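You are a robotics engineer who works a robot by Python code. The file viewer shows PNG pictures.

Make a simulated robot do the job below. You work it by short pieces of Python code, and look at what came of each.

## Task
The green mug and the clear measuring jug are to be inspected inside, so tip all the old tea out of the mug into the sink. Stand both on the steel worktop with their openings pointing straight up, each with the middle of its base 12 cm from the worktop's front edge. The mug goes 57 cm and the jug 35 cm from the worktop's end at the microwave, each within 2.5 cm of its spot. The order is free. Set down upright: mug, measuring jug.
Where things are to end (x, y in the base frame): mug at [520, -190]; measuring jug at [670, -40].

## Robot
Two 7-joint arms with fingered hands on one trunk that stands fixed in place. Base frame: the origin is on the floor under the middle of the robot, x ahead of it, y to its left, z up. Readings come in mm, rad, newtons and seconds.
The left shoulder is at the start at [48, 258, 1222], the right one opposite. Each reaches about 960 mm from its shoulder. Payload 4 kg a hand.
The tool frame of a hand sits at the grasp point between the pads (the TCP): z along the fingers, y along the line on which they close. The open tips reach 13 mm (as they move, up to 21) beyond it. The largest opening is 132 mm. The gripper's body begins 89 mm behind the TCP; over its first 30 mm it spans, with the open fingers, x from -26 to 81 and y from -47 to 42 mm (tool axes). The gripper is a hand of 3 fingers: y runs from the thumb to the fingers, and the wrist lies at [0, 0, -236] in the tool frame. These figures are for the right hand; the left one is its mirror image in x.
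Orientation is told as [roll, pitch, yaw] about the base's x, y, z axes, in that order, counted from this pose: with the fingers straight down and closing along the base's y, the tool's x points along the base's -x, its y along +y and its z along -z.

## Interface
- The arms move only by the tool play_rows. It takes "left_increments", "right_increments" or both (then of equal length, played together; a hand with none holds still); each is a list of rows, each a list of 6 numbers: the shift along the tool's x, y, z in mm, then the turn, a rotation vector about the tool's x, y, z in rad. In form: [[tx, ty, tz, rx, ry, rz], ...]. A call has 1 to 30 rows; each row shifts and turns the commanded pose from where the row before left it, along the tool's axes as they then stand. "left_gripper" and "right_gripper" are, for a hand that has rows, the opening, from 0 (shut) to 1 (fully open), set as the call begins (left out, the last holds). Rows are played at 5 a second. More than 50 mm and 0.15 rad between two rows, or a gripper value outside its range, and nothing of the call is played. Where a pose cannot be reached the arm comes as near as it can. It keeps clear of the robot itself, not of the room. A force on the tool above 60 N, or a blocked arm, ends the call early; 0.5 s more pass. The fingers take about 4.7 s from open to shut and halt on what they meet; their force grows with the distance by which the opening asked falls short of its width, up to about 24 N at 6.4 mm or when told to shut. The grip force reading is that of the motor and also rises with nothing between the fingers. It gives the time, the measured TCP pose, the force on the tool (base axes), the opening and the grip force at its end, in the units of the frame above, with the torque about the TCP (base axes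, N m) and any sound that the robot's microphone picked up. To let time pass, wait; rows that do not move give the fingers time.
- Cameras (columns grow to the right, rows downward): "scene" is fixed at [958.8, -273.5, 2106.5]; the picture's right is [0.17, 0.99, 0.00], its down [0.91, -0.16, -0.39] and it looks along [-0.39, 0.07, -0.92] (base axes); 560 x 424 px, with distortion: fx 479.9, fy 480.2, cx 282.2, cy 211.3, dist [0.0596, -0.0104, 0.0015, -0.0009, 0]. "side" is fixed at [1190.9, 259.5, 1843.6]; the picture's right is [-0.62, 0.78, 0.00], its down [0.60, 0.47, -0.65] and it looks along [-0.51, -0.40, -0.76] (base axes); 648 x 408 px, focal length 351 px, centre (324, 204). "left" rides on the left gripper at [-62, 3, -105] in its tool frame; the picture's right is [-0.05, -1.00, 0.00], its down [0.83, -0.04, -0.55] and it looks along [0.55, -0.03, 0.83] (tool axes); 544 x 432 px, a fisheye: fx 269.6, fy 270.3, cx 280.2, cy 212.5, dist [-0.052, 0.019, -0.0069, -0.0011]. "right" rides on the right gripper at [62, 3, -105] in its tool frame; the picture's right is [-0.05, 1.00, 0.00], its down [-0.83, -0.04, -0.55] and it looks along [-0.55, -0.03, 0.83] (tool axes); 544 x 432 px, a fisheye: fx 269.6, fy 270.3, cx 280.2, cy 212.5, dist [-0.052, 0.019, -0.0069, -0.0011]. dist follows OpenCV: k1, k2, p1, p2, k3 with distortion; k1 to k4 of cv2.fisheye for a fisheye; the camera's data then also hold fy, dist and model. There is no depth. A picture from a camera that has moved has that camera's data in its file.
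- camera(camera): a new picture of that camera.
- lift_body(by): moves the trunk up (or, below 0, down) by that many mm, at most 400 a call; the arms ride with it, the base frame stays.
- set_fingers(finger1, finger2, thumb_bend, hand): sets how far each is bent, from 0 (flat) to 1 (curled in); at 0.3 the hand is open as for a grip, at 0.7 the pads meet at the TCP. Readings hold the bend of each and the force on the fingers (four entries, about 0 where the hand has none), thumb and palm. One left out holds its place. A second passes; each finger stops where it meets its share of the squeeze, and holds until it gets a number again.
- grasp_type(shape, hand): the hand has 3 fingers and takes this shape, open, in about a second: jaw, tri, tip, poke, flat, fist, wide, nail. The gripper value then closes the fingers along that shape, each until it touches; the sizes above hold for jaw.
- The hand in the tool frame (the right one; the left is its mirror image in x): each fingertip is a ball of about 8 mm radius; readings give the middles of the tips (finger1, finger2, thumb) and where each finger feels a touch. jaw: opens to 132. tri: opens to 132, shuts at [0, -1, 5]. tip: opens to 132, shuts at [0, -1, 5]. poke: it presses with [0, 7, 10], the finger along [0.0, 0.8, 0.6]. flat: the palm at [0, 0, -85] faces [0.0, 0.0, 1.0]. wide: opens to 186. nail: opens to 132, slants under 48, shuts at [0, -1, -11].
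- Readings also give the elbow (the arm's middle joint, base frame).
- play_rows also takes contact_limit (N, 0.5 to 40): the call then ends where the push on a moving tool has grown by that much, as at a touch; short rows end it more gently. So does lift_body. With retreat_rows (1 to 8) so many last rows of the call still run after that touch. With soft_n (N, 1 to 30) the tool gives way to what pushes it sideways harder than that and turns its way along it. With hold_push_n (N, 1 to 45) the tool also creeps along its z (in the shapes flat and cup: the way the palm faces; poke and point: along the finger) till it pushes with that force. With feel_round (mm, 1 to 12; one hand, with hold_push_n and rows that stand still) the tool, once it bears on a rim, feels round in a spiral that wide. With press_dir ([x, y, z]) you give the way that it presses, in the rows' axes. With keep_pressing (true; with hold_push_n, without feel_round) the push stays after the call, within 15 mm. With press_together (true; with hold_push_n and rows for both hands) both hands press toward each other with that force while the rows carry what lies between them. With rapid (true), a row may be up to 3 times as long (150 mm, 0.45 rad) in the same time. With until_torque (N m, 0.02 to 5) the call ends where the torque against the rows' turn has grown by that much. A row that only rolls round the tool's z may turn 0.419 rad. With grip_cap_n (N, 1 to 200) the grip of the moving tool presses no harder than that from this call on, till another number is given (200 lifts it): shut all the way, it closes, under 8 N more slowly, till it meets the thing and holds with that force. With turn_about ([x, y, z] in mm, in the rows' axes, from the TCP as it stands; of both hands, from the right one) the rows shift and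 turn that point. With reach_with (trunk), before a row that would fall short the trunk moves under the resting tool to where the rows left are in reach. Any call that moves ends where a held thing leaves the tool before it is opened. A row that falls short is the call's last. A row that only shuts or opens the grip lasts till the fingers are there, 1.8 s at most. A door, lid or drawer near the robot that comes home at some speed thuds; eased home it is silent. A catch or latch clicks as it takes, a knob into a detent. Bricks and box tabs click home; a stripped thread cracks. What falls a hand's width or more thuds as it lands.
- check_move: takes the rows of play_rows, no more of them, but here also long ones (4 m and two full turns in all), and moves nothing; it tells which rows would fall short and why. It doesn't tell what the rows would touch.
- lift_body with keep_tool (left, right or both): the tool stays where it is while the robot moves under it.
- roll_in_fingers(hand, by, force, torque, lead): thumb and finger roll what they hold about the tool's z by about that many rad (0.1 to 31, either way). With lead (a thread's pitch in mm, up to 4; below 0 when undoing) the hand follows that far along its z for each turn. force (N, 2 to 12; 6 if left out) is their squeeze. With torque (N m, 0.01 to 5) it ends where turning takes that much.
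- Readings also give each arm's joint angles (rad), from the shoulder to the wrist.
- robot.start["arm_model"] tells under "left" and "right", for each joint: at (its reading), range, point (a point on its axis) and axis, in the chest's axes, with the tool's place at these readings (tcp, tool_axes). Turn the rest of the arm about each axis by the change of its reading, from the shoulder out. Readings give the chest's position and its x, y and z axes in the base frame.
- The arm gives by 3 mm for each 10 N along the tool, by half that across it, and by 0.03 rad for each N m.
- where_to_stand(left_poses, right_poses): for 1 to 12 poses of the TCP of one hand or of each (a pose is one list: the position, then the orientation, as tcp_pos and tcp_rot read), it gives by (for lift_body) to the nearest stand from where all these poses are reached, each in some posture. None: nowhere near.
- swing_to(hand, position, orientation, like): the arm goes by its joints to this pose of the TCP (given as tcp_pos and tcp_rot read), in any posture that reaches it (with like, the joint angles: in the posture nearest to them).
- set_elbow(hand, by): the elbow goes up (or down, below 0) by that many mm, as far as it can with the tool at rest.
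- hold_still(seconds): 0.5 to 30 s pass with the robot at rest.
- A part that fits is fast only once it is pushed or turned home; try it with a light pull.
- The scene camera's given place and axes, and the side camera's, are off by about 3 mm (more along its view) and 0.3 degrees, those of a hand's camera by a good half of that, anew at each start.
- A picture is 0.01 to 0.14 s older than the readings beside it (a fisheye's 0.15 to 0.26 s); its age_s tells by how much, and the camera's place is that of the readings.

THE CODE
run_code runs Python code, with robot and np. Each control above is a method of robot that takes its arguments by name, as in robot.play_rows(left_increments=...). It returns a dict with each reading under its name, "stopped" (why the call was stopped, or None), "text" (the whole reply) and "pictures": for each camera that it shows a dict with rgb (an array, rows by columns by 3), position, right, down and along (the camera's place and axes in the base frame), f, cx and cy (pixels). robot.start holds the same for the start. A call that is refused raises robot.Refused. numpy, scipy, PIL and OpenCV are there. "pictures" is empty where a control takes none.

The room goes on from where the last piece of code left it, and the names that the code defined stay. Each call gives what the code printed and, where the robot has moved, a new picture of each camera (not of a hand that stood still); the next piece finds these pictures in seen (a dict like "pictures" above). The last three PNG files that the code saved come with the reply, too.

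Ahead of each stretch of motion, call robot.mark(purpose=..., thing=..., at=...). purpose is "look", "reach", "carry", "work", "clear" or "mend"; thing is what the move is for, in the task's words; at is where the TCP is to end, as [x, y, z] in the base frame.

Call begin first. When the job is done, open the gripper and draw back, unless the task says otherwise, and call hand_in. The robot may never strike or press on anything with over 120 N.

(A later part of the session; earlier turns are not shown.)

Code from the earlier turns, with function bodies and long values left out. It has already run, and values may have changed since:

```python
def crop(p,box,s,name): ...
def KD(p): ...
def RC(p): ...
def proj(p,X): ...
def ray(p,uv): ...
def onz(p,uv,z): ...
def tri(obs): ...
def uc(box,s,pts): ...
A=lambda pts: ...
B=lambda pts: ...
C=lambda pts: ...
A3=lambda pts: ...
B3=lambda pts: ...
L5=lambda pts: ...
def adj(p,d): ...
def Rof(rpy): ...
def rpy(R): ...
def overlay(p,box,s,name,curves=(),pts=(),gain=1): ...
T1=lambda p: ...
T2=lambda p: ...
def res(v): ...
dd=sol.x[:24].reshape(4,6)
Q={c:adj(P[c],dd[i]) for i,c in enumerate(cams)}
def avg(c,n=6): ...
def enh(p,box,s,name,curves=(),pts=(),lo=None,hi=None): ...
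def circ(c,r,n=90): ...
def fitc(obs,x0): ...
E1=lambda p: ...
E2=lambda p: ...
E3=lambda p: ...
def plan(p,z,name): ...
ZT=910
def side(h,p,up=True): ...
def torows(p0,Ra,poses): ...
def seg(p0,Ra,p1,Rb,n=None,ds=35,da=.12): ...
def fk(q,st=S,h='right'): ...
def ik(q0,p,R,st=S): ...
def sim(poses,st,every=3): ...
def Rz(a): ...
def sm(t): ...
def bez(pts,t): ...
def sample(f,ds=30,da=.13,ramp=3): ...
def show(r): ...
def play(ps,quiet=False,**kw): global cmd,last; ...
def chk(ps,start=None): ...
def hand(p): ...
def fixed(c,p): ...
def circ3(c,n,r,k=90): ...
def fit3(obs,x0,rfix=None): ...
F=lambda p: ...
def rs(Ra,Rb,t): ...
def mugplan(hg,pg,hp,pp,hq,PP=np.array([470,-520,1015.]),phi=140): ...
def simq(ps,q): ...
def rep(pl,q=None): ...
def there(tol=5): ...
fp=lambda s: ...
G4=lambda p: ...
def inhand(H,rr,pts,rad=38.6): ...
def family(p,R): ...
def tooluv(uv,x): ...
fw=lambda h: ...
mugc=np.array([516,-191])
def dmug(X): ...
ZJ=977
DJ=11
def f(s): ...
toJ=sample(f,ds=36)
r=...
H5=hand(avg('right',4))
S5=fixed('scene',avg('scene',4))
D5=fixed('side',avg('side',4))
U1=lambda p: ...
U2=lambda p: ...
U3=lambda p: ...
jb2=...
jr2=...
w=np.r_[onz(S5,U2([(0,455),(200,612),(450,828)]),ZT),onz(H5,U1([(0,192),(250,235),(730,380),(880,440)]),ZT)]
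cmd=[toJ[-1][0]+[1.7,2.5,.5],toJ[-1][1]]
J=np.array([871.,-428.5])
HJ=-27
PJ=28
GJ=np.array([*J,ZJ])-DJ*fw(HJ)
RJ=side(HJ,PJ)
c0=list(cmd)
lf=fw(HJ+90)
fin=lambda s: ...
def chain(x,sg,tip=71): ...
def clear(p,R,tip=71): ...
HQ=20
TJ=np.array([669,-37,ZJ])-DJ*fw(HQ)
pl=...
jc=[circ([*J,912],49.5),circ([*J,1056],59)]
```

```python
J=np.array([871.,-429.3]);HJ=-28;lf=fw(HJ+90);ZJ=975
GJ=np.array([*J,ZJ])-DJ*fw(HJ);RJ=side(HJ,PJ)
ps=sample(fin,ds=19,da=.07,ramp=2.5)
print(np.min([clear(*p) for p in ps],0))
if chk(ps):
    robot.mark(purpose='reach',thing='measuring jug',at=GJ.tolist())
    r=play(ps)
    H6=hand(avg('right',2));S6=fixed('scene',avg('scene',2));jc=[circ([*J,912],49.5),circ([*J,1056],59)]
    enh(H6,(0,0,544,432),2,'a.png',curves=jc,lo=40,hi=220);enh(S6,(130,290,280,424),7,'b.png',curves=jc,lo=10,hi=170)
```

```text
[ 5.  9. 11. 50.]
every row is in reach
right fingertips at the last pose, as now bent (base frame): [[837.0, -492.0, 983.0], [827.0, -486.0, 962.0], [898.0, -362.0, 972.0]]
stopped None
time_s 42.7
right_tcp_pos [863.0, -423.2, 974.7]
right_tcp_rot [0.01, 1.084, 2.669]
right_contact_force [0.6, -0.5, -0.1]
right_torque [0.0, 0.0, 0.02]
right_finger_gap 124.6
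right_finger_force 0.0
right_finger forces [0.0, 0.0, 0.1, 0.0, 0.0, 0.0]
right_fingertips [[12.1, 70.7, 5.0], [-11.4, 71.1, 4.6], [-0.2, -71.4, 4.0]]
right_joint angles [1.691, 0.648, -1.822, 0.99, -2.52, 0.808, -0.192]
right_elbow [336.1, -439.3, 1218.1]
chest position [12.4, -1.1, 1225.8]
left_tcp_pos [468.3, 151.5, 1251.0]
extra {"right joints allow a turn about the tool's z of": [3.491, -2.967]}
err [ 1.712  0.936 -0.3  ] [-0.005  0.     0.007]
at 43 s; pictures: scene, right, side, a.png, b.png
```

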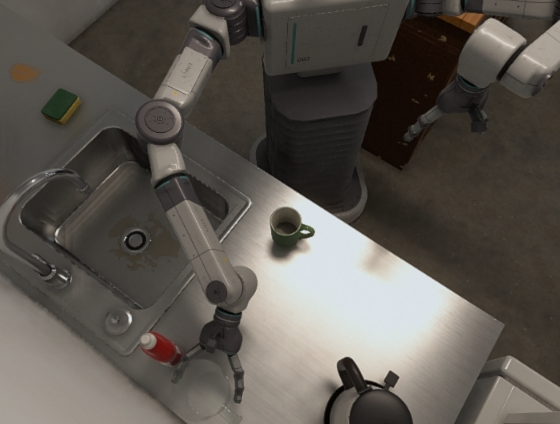

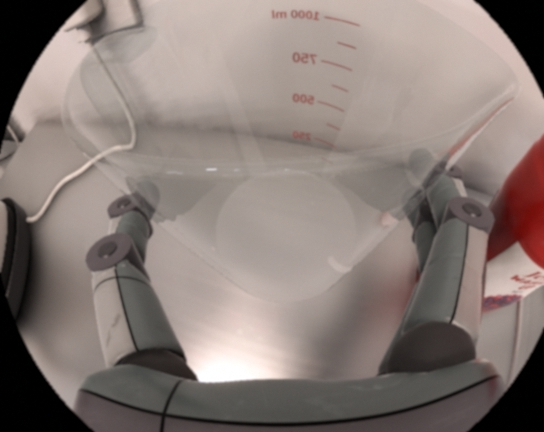

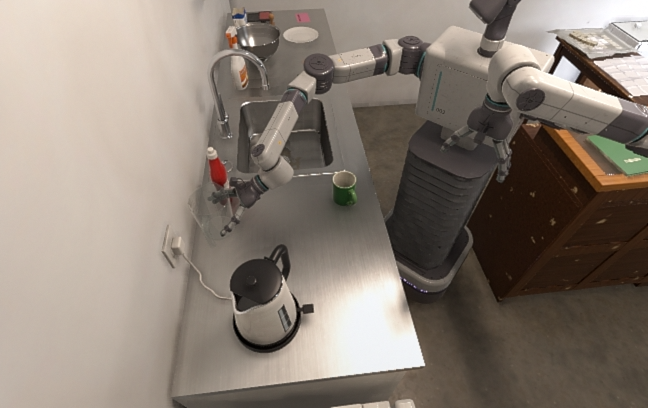

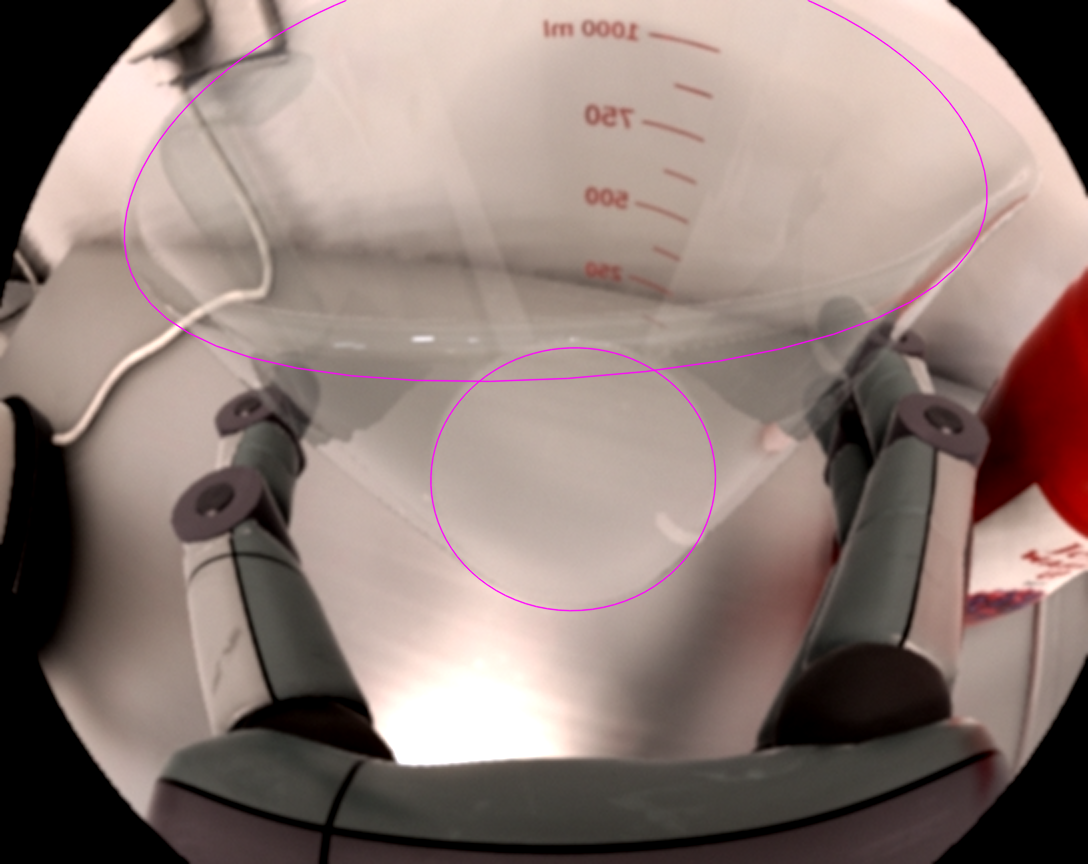

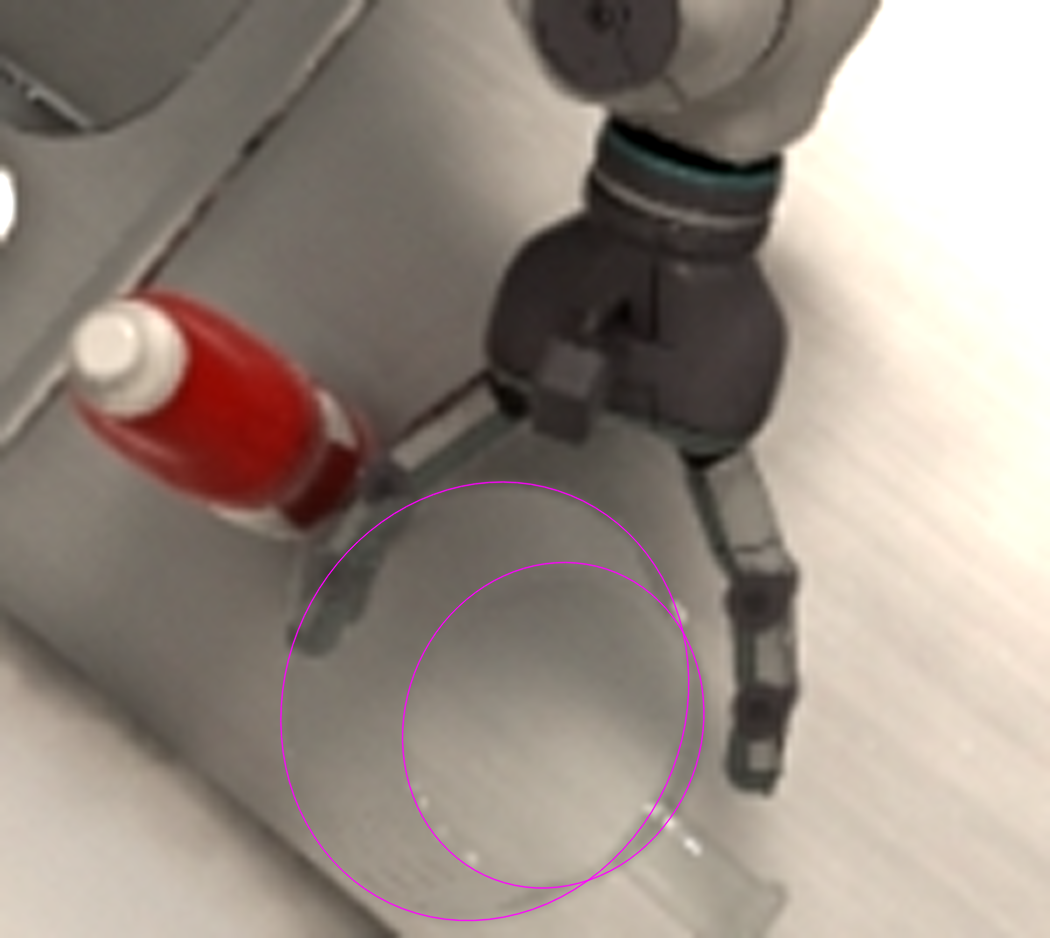

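```python
r=play([tuple(cmd)],right_gripper=0.,grip_cap_n=20)
```

```text
stopped None
time_s 44.4
right_tcp_pos [862.6, -423.2, 974.7]
right_tcp_rot [0.007, 1.082, 2.668]
right_contact_force [-0.2, 0.0, -0.4]
right_torque [0.06, -0.05, 0.02]
right_finger_gap 103.8
right_finger_force 19.8
right_finger forces [9.8, 9.9, 0.0, 0.0, 19.0, 0.1]
right_fingertips [[11.4, 57.8, 5.9], [-11.6, 58.2, 6.0], [0.3, -62.5, 5.2]]
right_joint angles [1.691, 0.651, -1.822, 0.993, -2.52, 0.808, -0.19]
right_elbow [334.8, -439.6, 1216.4]
chest position [12.4, -1.1, 1225.8]
left_tcp_pos [468.3, 151.4, 1251.0]
extra {'left_mean force': [0.1, 0.09, -0.3], 'right_mean force': [-0.31, -0.15, 0.27], 'right_touch': [[12.5, 53.9, 1.6], [-9.9, 54.0, 6.5], [0.7, -55.9, 5.5]], "right joints allow a turn about the tool's z of": [3.491, -2.967]}
err [ 1.312  0.936 -0.3  ] [-0.003  0.002  0.009]
at 44 s; pictures: scene, right, side
```

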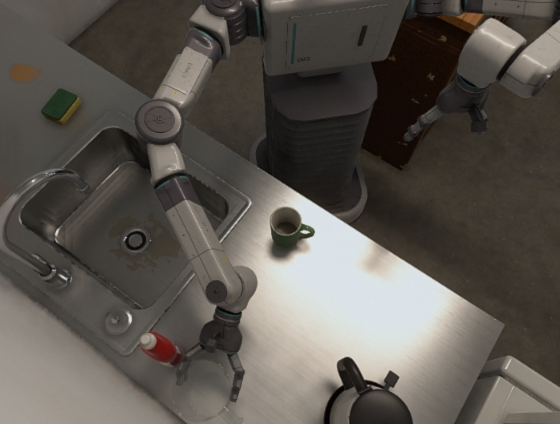

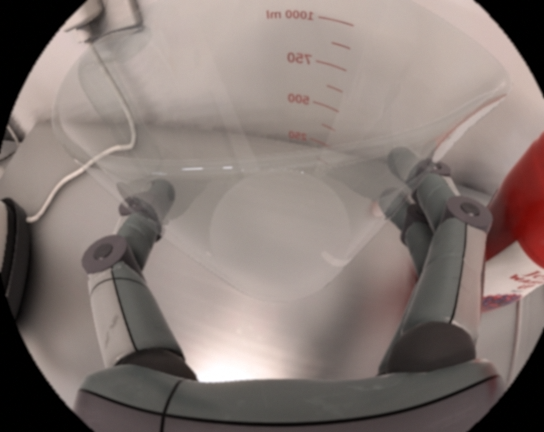

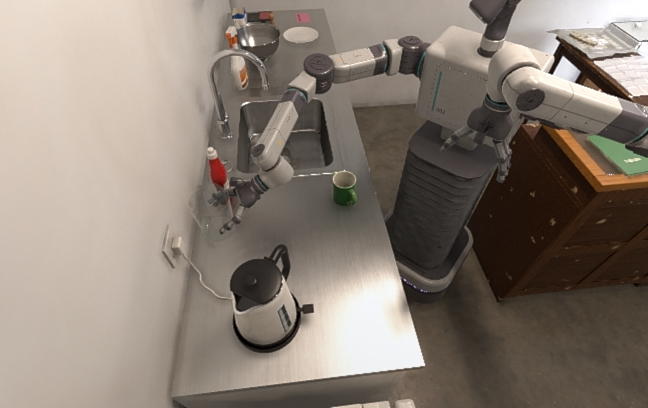

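```python
H7=hand(seen['right'])
kh=tri([(Q['scene'],A3((1035,1075))),(Q['side'],B3((490,738)))]);print('kettle handle',kh)
HQ=20;RQ=side(HQ,PJ);TJ=np.array([669,-37.5,ZJ])-DJ*fw(HQ)-1.5*fw(HQ+90)
fc=lambda s:(bez([GJ,GJ+[0,14,50],GJ+[-40,100,50],TJ+[10,-45,70],TJ+[0,0,12]],s),side(HJ+(HQ-HJ)*sm((s-.2)/.75),PJ))
ps=sample(fc,ds=33,ramp=3.5)
for p,R in ps:
    W=R@RJ.T;c=p+W@(np.r_[J,ZJ]-GJ);ht=c+W@(100*fw(42));sp=c+W@(73*fw(-138));wr=p-236*R[:,2]
    print(np.round(p),'bottle',clear(p,R,60)[1],round(np.linalg.norm(sp[:2]-[783,-501])-21),'kettle',round(np.linalg.norm(ht[:2]-kh[0][:2])),'wrist-mug',np.round(dmug(np.array([wr,p-120*R[:,2]]))))
rep({'c':ps})
if chk(ps+[(TJ-[0,0,5],RQ)]):
    robot.mark(purpose='carry',thing='measuring jug',at=TJ.tolist())
    r=play(ps)
```

```text
kettle handle (array([ 865.645, -127.5  , 1085.305]), [array([-0.2,  0.8]), array([ 0.5, -0.3])])
[ 861. -422.  981.] bottle 17.0 21 kettle 246 wrist-mug [190. 273.]
[ 858. -413.  994.] bottle 23.0 25 kettle 236 wrist-mug [189. 267.]
[ 849. -392. 1006.] bottle 37.0 38 kettle 214 wrist-mug [180. 251.]
[ 835. -364. 1014.] bottle 56.0 61 kettle 179 wrist-mug [165. 227.]
[ 820. -336. 1019.] bottle 79.0 86 kettle 141 wrist-mug [152. 204.]
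[ 804. -307. 1022.] bottle 105.0 112 kettle 103 wrist-mug [142. 181.]
[ 788. -279. 1024.] bottle 132.0 138 kettle 70 wrist-mug [135. 160.]
[ 771. -250. 1025.] bottle 160.0 166 kettle 52 wrist-mug [131. 140.]
[ 755. -222. 1026.] bottle 190.0 194 kettle 63 wrist-mug [130. 123.]
[ 739. -194. 1025.] bottle 220.0 223 kettle 92 wrist-mug [129. 108.]
[ 722. -165. 1024.] bottle 251.0 253 kettle 127 wrist-mug [127.  96.]
[ 706. -137. 1021.] bottle 282.0 283 kettle 163 wrist-mug [125.  88.]
[ 691. -109. 1017.] bottle 313.0 313 kettle 199 wrist-mug [120.  83.]
[ 676.  -81. 1009.] bottle 343.0 344 kettle 233 wrist-mug [115.  82.]
[ 665.  -59. 1000.] bottle 366.0 367 kettle 256 wrist-mug [111.  85.]
[660. -47. 992.] bottle 379.0 380 kettle 268 wrist-mug [108.  88.]
[659. -43. 987.] bottle 383.0 384 kettle 272 wrist-mug [106.  89.]
c 17 end [ 1.75  0.66 -1.82  1.87 -2.68  0.84 -0.15] margin [1.13 1.04 0.73 0.64 0.18 1.05 2.76] minq6 0.78 dq 0.11 err 0.0 elb [ 334. -441. 1234.] fa [ 495. -113. 1155.]
every row is in reach
right fingertips at the last pose, as now bent (base frame): [[688.0, -95.0, 976.0], [677.0, -98.0, 955.0], [640.0, 16.0, 966.0]]
stopped None
time_s 48.3
right_tcp_pos [658.6, -42.6, 986.0]
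right_tcp_rot [0.005, 1.079, -2.785]
right_contact_force [1.0, 0.2, -0.8]
right_torque [-0.03, 0.04, -0.02]
right_finger_gap 103.0
right_finger_force 19.9
right_finger forces [9.5, 9.9, 0.1, 0.0, 18.9, 0.0]
right_fingertips [[11.4, 57.8, 5.9], [-11.6, 58.2, 6.0], [0.3, -62.5, 5.2]]
right_joint angles [1.768, 0.663, -1.834, 1.89, -2.686, 0.85, -0.14]
right_elbow [334.1, -441.9, 1240.1]
chest position [12.7, 0.6, 1226.0]
left_tcp_pos [468.5, 152.1, 1252.6]
extra {'right_touch': [[11.0, 54.3, 0.8], [-10.4, 53.2, 6.2], [1.6, -56.1, 5.7]], "right joints allow a turn about the tool's z of": [4.363, -3.84]}
err [-0.576  0.072 -1.   ] [-0.003  0.002  0.003]
at 48 s; pictures: scene, right, side
```

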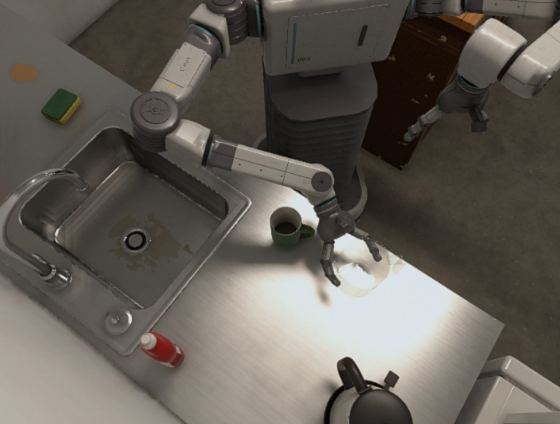

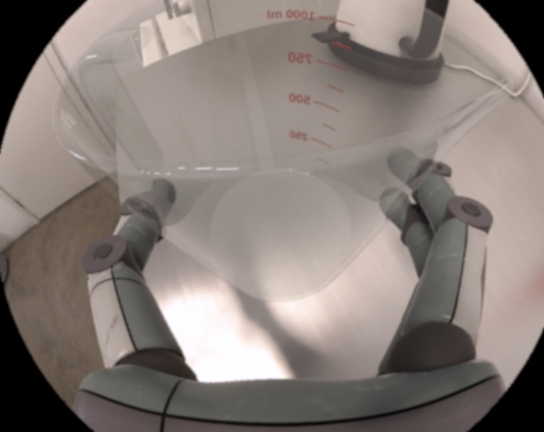

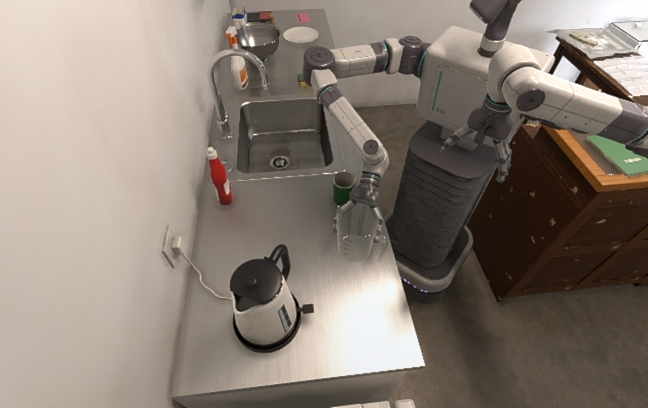

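```python
ps=[(TJ+[0,0,z],RQ) for z in(7,3.5,1.5,-.5,-2.5,-4.5,-6.5)]
if chk(ps): r=play(ps,contact_limit=3.)
```

```text
every row is in reach
right fingertips at the last pose, as now bent (base frame): [[688.0, -95.0, 975.0], [677.0, -98.0, 954.0], [640.0, 16.0, 964.0]]
stopped stopped in row 6 (right hand): the force on the tool changed by as much as was asked; the commanded pose now lies on the row's line, as far along as the tool got
time_s 50.0
right_tcp_pos [657.0, -40.7, 974.9]
right_tcp_rot [0.005, 1.079, -2.785]
right_contact_force [0.3, -0.2, -1.4]
right_torque [0.0, -0.03, -0.01]
right_finger_gap 103.0
right_finger_force 20.2
right_finger forces [9.6, 9.9, 0.0, 0.0, 18.9, 0.0]
right_fingertips [[11.4, 57.8, 5.9], [-11.6, 58.2, 6.0], [0.3, -62.5, 5.2]]
right_joint angles [1.742, 0.658, -1.833, 1.885, -2.716, 0.85, -0.129]
right_elbow [332.3, -442.0, 1230.1]
chest position [12.7, 0.7, 1226.0]
left_tcp_pos [468.7, 152.1, 1252.3]
extra {'right_touch': [[10.3, 55.6, 1.6], [-10.1, 53.0, 6.5], [1.5, -56.1, 6.3]], "right joints allow a turn about the tool's z of": [4.189, -3.84], 'stopped in row 6 (right hand)': "the force on the tool changed by as much as was asked; the commanded pose now lies on the row's line, as far along as the tool got"}
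err [-2.176  1.972  6.4  ] [-0.003  0.002  0.003]
at 50 s; pictures: scene, right, side
```

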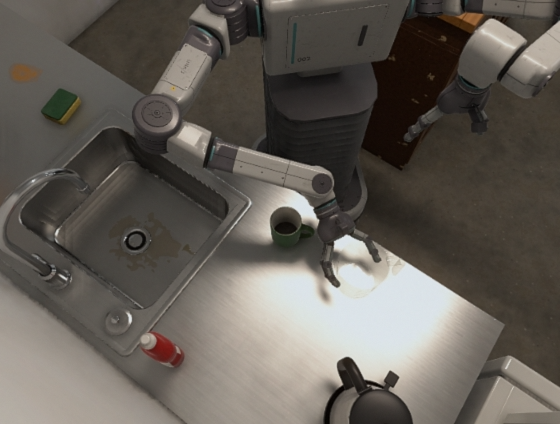

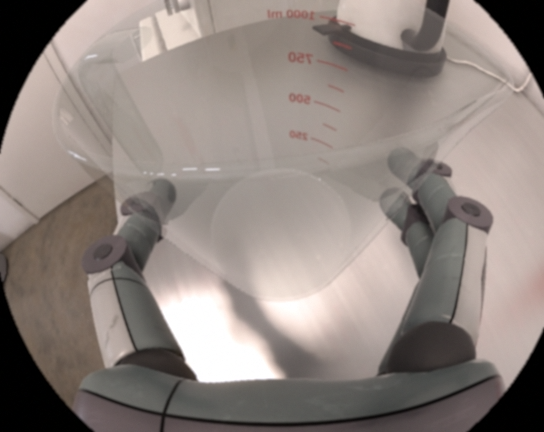

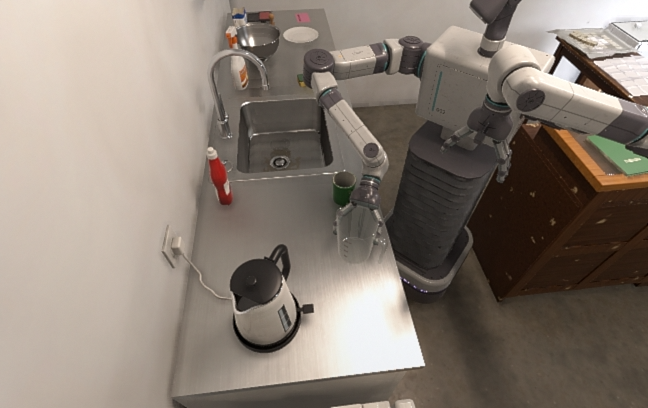

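```python
c0=list(cmd);E=c0[0]-112*fw(HQ)+[0,0,140]
fo=lambda s:(bez([c0[0],c0[0]-60*fw(HQ)+[0,0,22],c0[0]-105*fw(HQ)+[0,0,65],E],s),rs(c0[1],side(HQ,38),sm((s-.2)/.8)))
ps=sample(fo,ds=30,ramp=3)
J2=(c0[0]+10*fw(HQ)+1.5*fw(HQ+90))[:2];print(J2)
sp=np.r_[chain(12,1,74),chain(-12,1,74),chain(0,-1,74)];ok=True
for p,R in [c0]+ps:
    X=p+sp[:,:3]@R.T
    dj=(np.linalg.norm(X[:,:2]-J2,axis=1)-(49.5+(X[:,2]-912)*.065)-sp[:,3]).min()
    dsp=(np.linalg.norm(X-np.r_[J2+68*fw(HQ-110)[:2],1048],axis=1)-sp[:,3]).min()
    dm=(np.hypot(np.maximum(0,np.linalg.norm(X[:,:2]-mugc,axis=1)-78),np.maximum(0,X[:,2]-1007))-sp[:,3]).min()
    print(np.round(p),round(dj),round(dsp),round(dm));ok&=dj>2 and dsp>8 and dm>8
rep({'o':ps})
if ok and chk(ps):
    robot.mark(purpose='clear',thing='measuring jug',at=E.tolist())
    r=play([tuple(cmd)],quiet=True,right_gripper=1.);print(r['right_finger_gap'],r['right_finger forces'])
    if r['right_finger_gap']>124: r=play(ps)
```

```text
[665.884 -35.87 ]
[657. -41. 975.] 7 35 27
[651. -43. 977.] 10 36 23
[636. -48. 984.] 15 38 13
[615. -56. 998.] 24 40 4
[ 593.  -64. 1017.] 36 43 7
[ 575.  -70. 1039.] 48 55 18
[ 563.  -75. 1066.] 56 72 38
[ 555.  -78. 1091.] 61 90 63
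[ 552.  -79. 1108.] 62 101 80
[ 552.  -79. 1115.] 62 106 87
o 9 end [ 2.07  0.89 -1.74  2.15 -2.09  1.04 -0.44] margin [0.9  1.07 0.73 0.35 0.15 0.97 2.56] minq6 0.85 dq 0.15 err 0.0 elb [ 271. -499. 1307.] fa [ 420. -156. 1307.]
at 50 s; pictures: none, as the robot has not moved
```

```python
fo=lambda s:(bez([c0[0],c0[0]-55*fw(HQ)+[0,0,40],c0[0]-100*fw(HQ)+[0,0,85],E],s),rs(c0[1],side(HQ,38),sm((s-.2)/.8)))
ps=sample(fo,ds=30,ramp=3);ok=True
for p,R in [c0]+ps:
    X=p+sp[:,:3]@R.T
    dj=(np.linalg.norm(X[:,:2]-J2,axis=1)-(49.5+(X[:,2]-912)*.065)-sp[:,3]).min()
    dsp=(np.linalg.norm(X-np.r_[J2+68*fw(HQ-110)[:2],1048],axis=1)-sp[:,3]).min()
    dm=(np.hypot(np.maximum(0,np.linalg.norm(X[:,:2]-mugc,axis=1)-78),np.maximum(0,X[:,2]-1007))-sp[:,3]).min()
    print(np.round(p),round(dj),round(dsp),round(dm));ok&=dj>2 and dsp>8 and dm>8
if ok and chk(ps):
    robot.mark(purpose='clear',thing='measuring jug',at=E.tolist())
    r=play([tuple(cmd)],quiet=True,right_gripper=1.);print(r['right_finger_gap'],r['right_finger forces'])
    if r['right_finger_gap']>124: r=play(ps)
```

```text
[657. -41. 975.] 7 35 27
[652. -43. 979.] 9 34 24
[640. -47. 989.] 14 32 18
[ 621.  -54. 1005.] 20 30 13
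[ 602.  -61. 1025.] 30 32 19
[ 584.  -67. 1046.] 41 47 29
[ 569.  -73. 1070.] 51 68 43
[ 558.  -77. 1093.] 58 88 65
[ 553.  -78. 1108.] 61 101 80
[ 552.  -79. 1115.] 62 106 87
every row is in reach
right fingertips at the last pose, as now bent (base frame): [[583.0, -134.0, 1119.0], [569.0, -138.0, 1100.0], [534.0, -23.0, 1110.0]]
131.8 [0.0, 0.1, 0.0, 0.0, 0.1, 0.0]
stopped None
time_s 54.0
right_tcp_pos [550.2, -79.9, 1114.3]
right_tcp_rot [0.0, 0.911, -2.787]
right_contact_force [1.1, 0.0, -0.1]
right_torque [0.0, 0.0, 0.03]
right_finger_gap 131.8
right_finger_force 0.1
right_finger forces [0.1, 0.0, 0.0, 0.1, 0.1, 0.1]
right_fingertips [[12.0, 73.8, 5.0], [-11.9, 74.2, 4.8], [0.3, -76.9, 4.5]]
right_joint angles [2.061, 0.89, -1.738, 2.169, -2.11, 1.042, -0.428]
right_elbow [271.5, -504.7, 1308.0]
chest position [11.5, -0.4, 1227.6]
left_tcp_pos [468.4, 151.9, 1252.6]
extra {"right joints allow a turn about the tool's z of": [4.538, -3.142]}
err [-1.554 -0.894 -0.6  ] [ 0.001 -0.003  0.006]
at 54 s; pictures: scene, right, side
```

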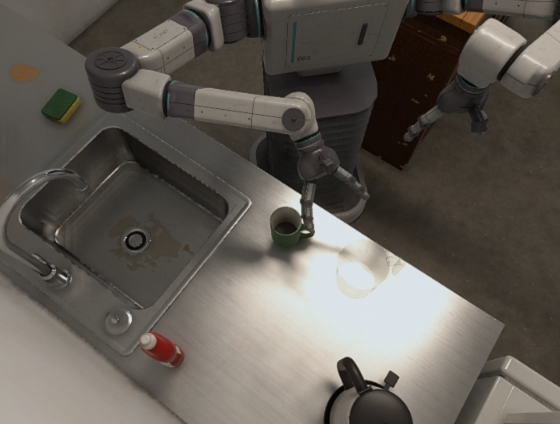

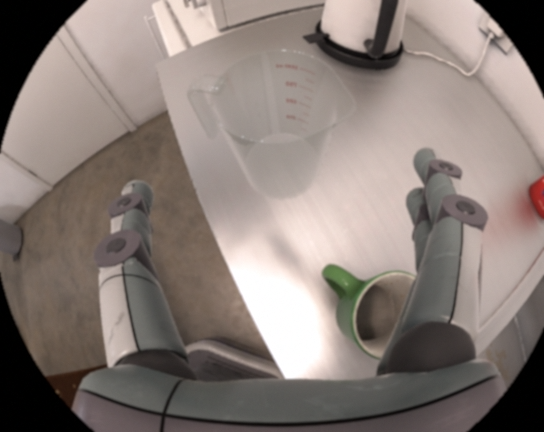

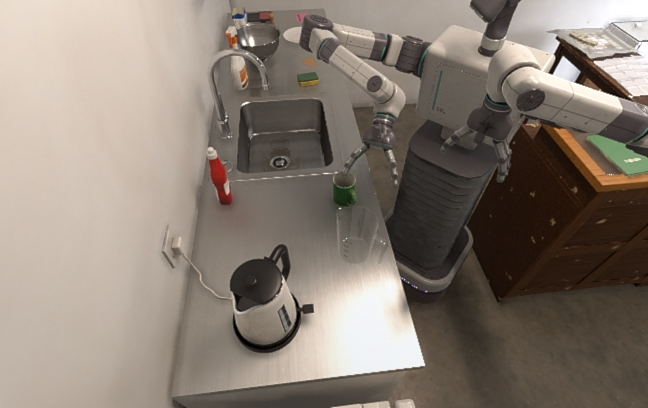

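```python
H8=hand(avg('right',3));S8=fixed('scene',avg('scene',4));D8=fixed('side',avg('side',4))
cv=[circ([667,-36,912],49.5),circ([667,-36,1056],59),circ([516,-190,1006],39)]
enh(H8,(130,20,460,380),3,'a.png',curves=cv,lo=40,hi=240)
enh(D8,(310,155,410,275),8,'b.png',curves=cv,lo=20,hi=220)
enh(S8,(40,110,440,424),3,'c.png',curves=cv,lo=0,hi=230)
fe=onz(Q['scene'],A3([(400,263),(1513,972)]),ZT);u=fe[0]-fe[1];u/=np.linalg.norm(u);v=np.array([-u[1],u[0],0])
for n,c in(('mug',[516,-190,ZT]),('jug',[667,-36,ZT])):print(n,'from end',(c-fe[1])@u,'from front',(c-fe[1])@v)
```

```text
mug from end 567.8332150509663 from front 122.0581300780076
jug from end 352.16041489250784 from front 120.56037448723981
at 54 s; pictures: a.png, b.png, c.png
```

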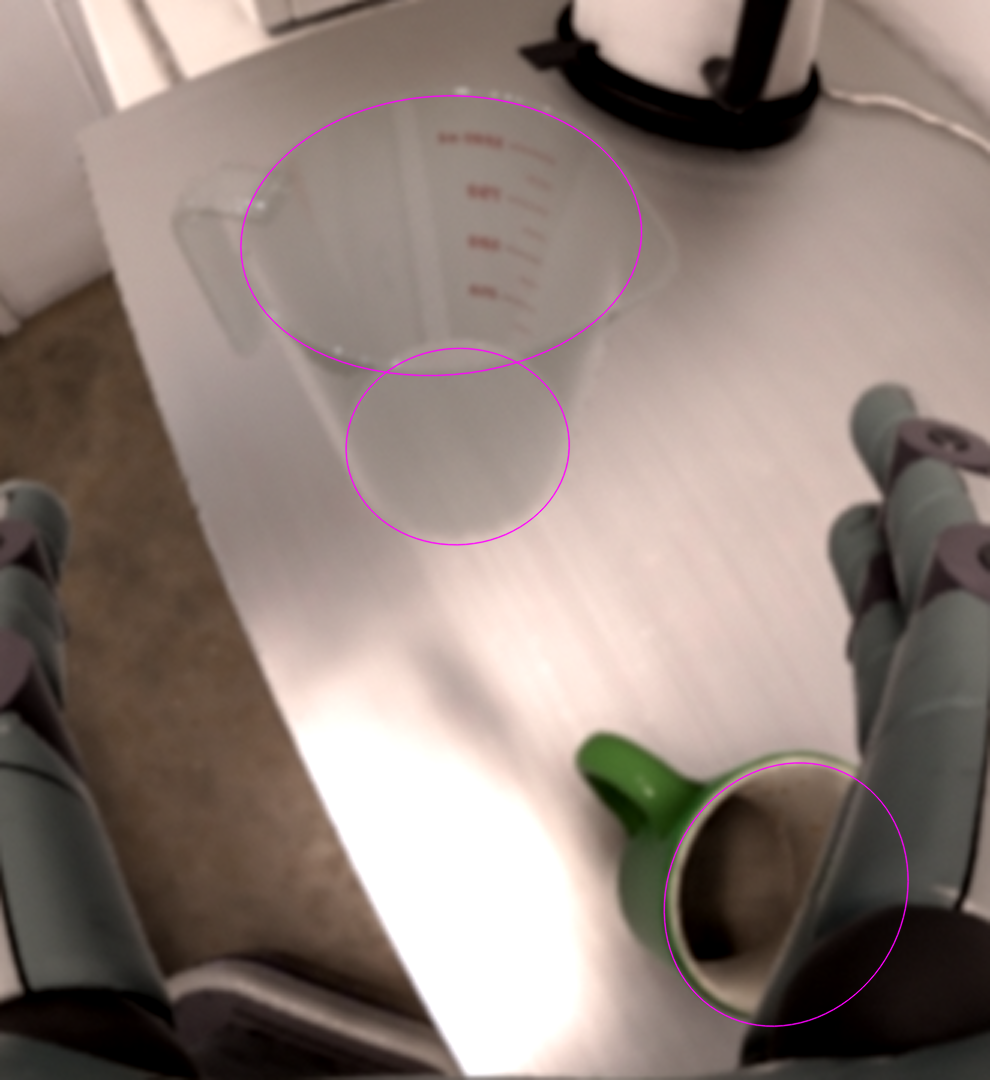

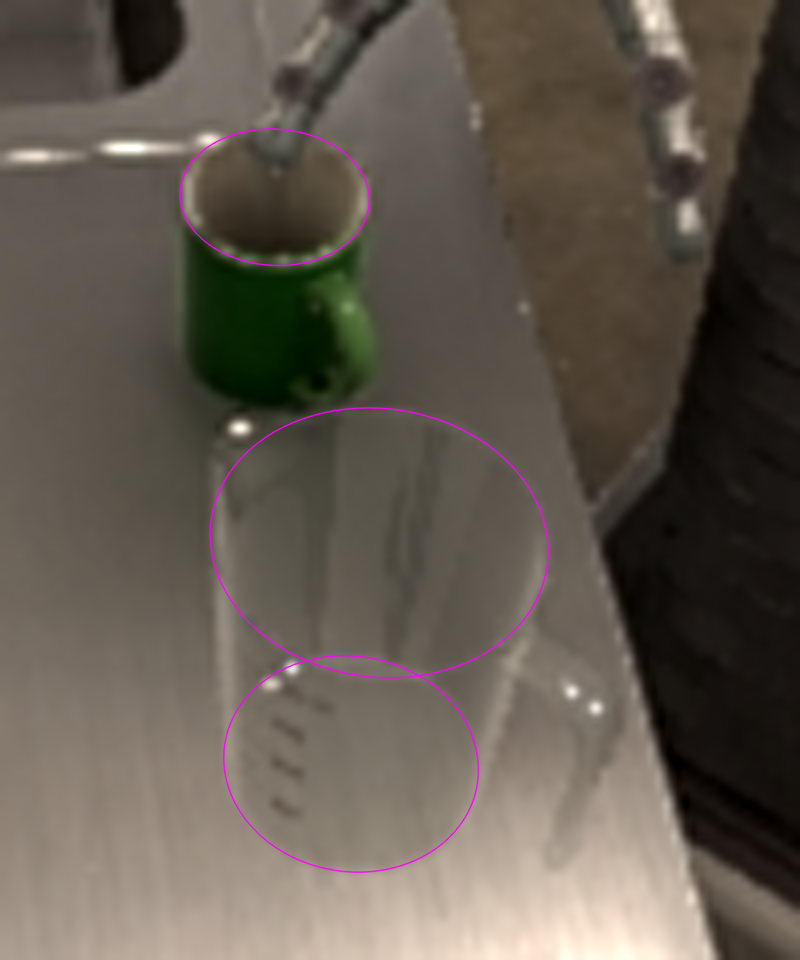

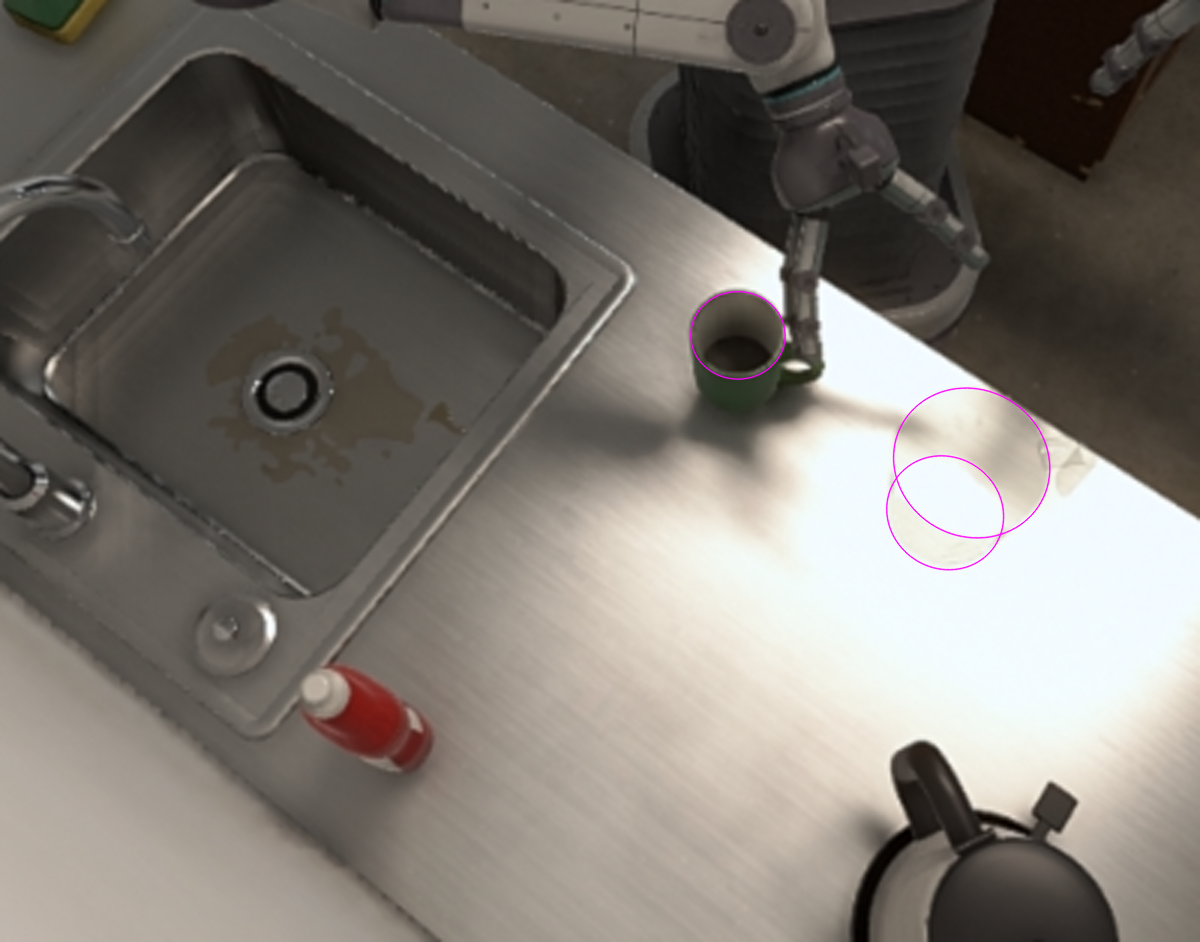

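Request:
hand_in()

```text
Handed in.
```

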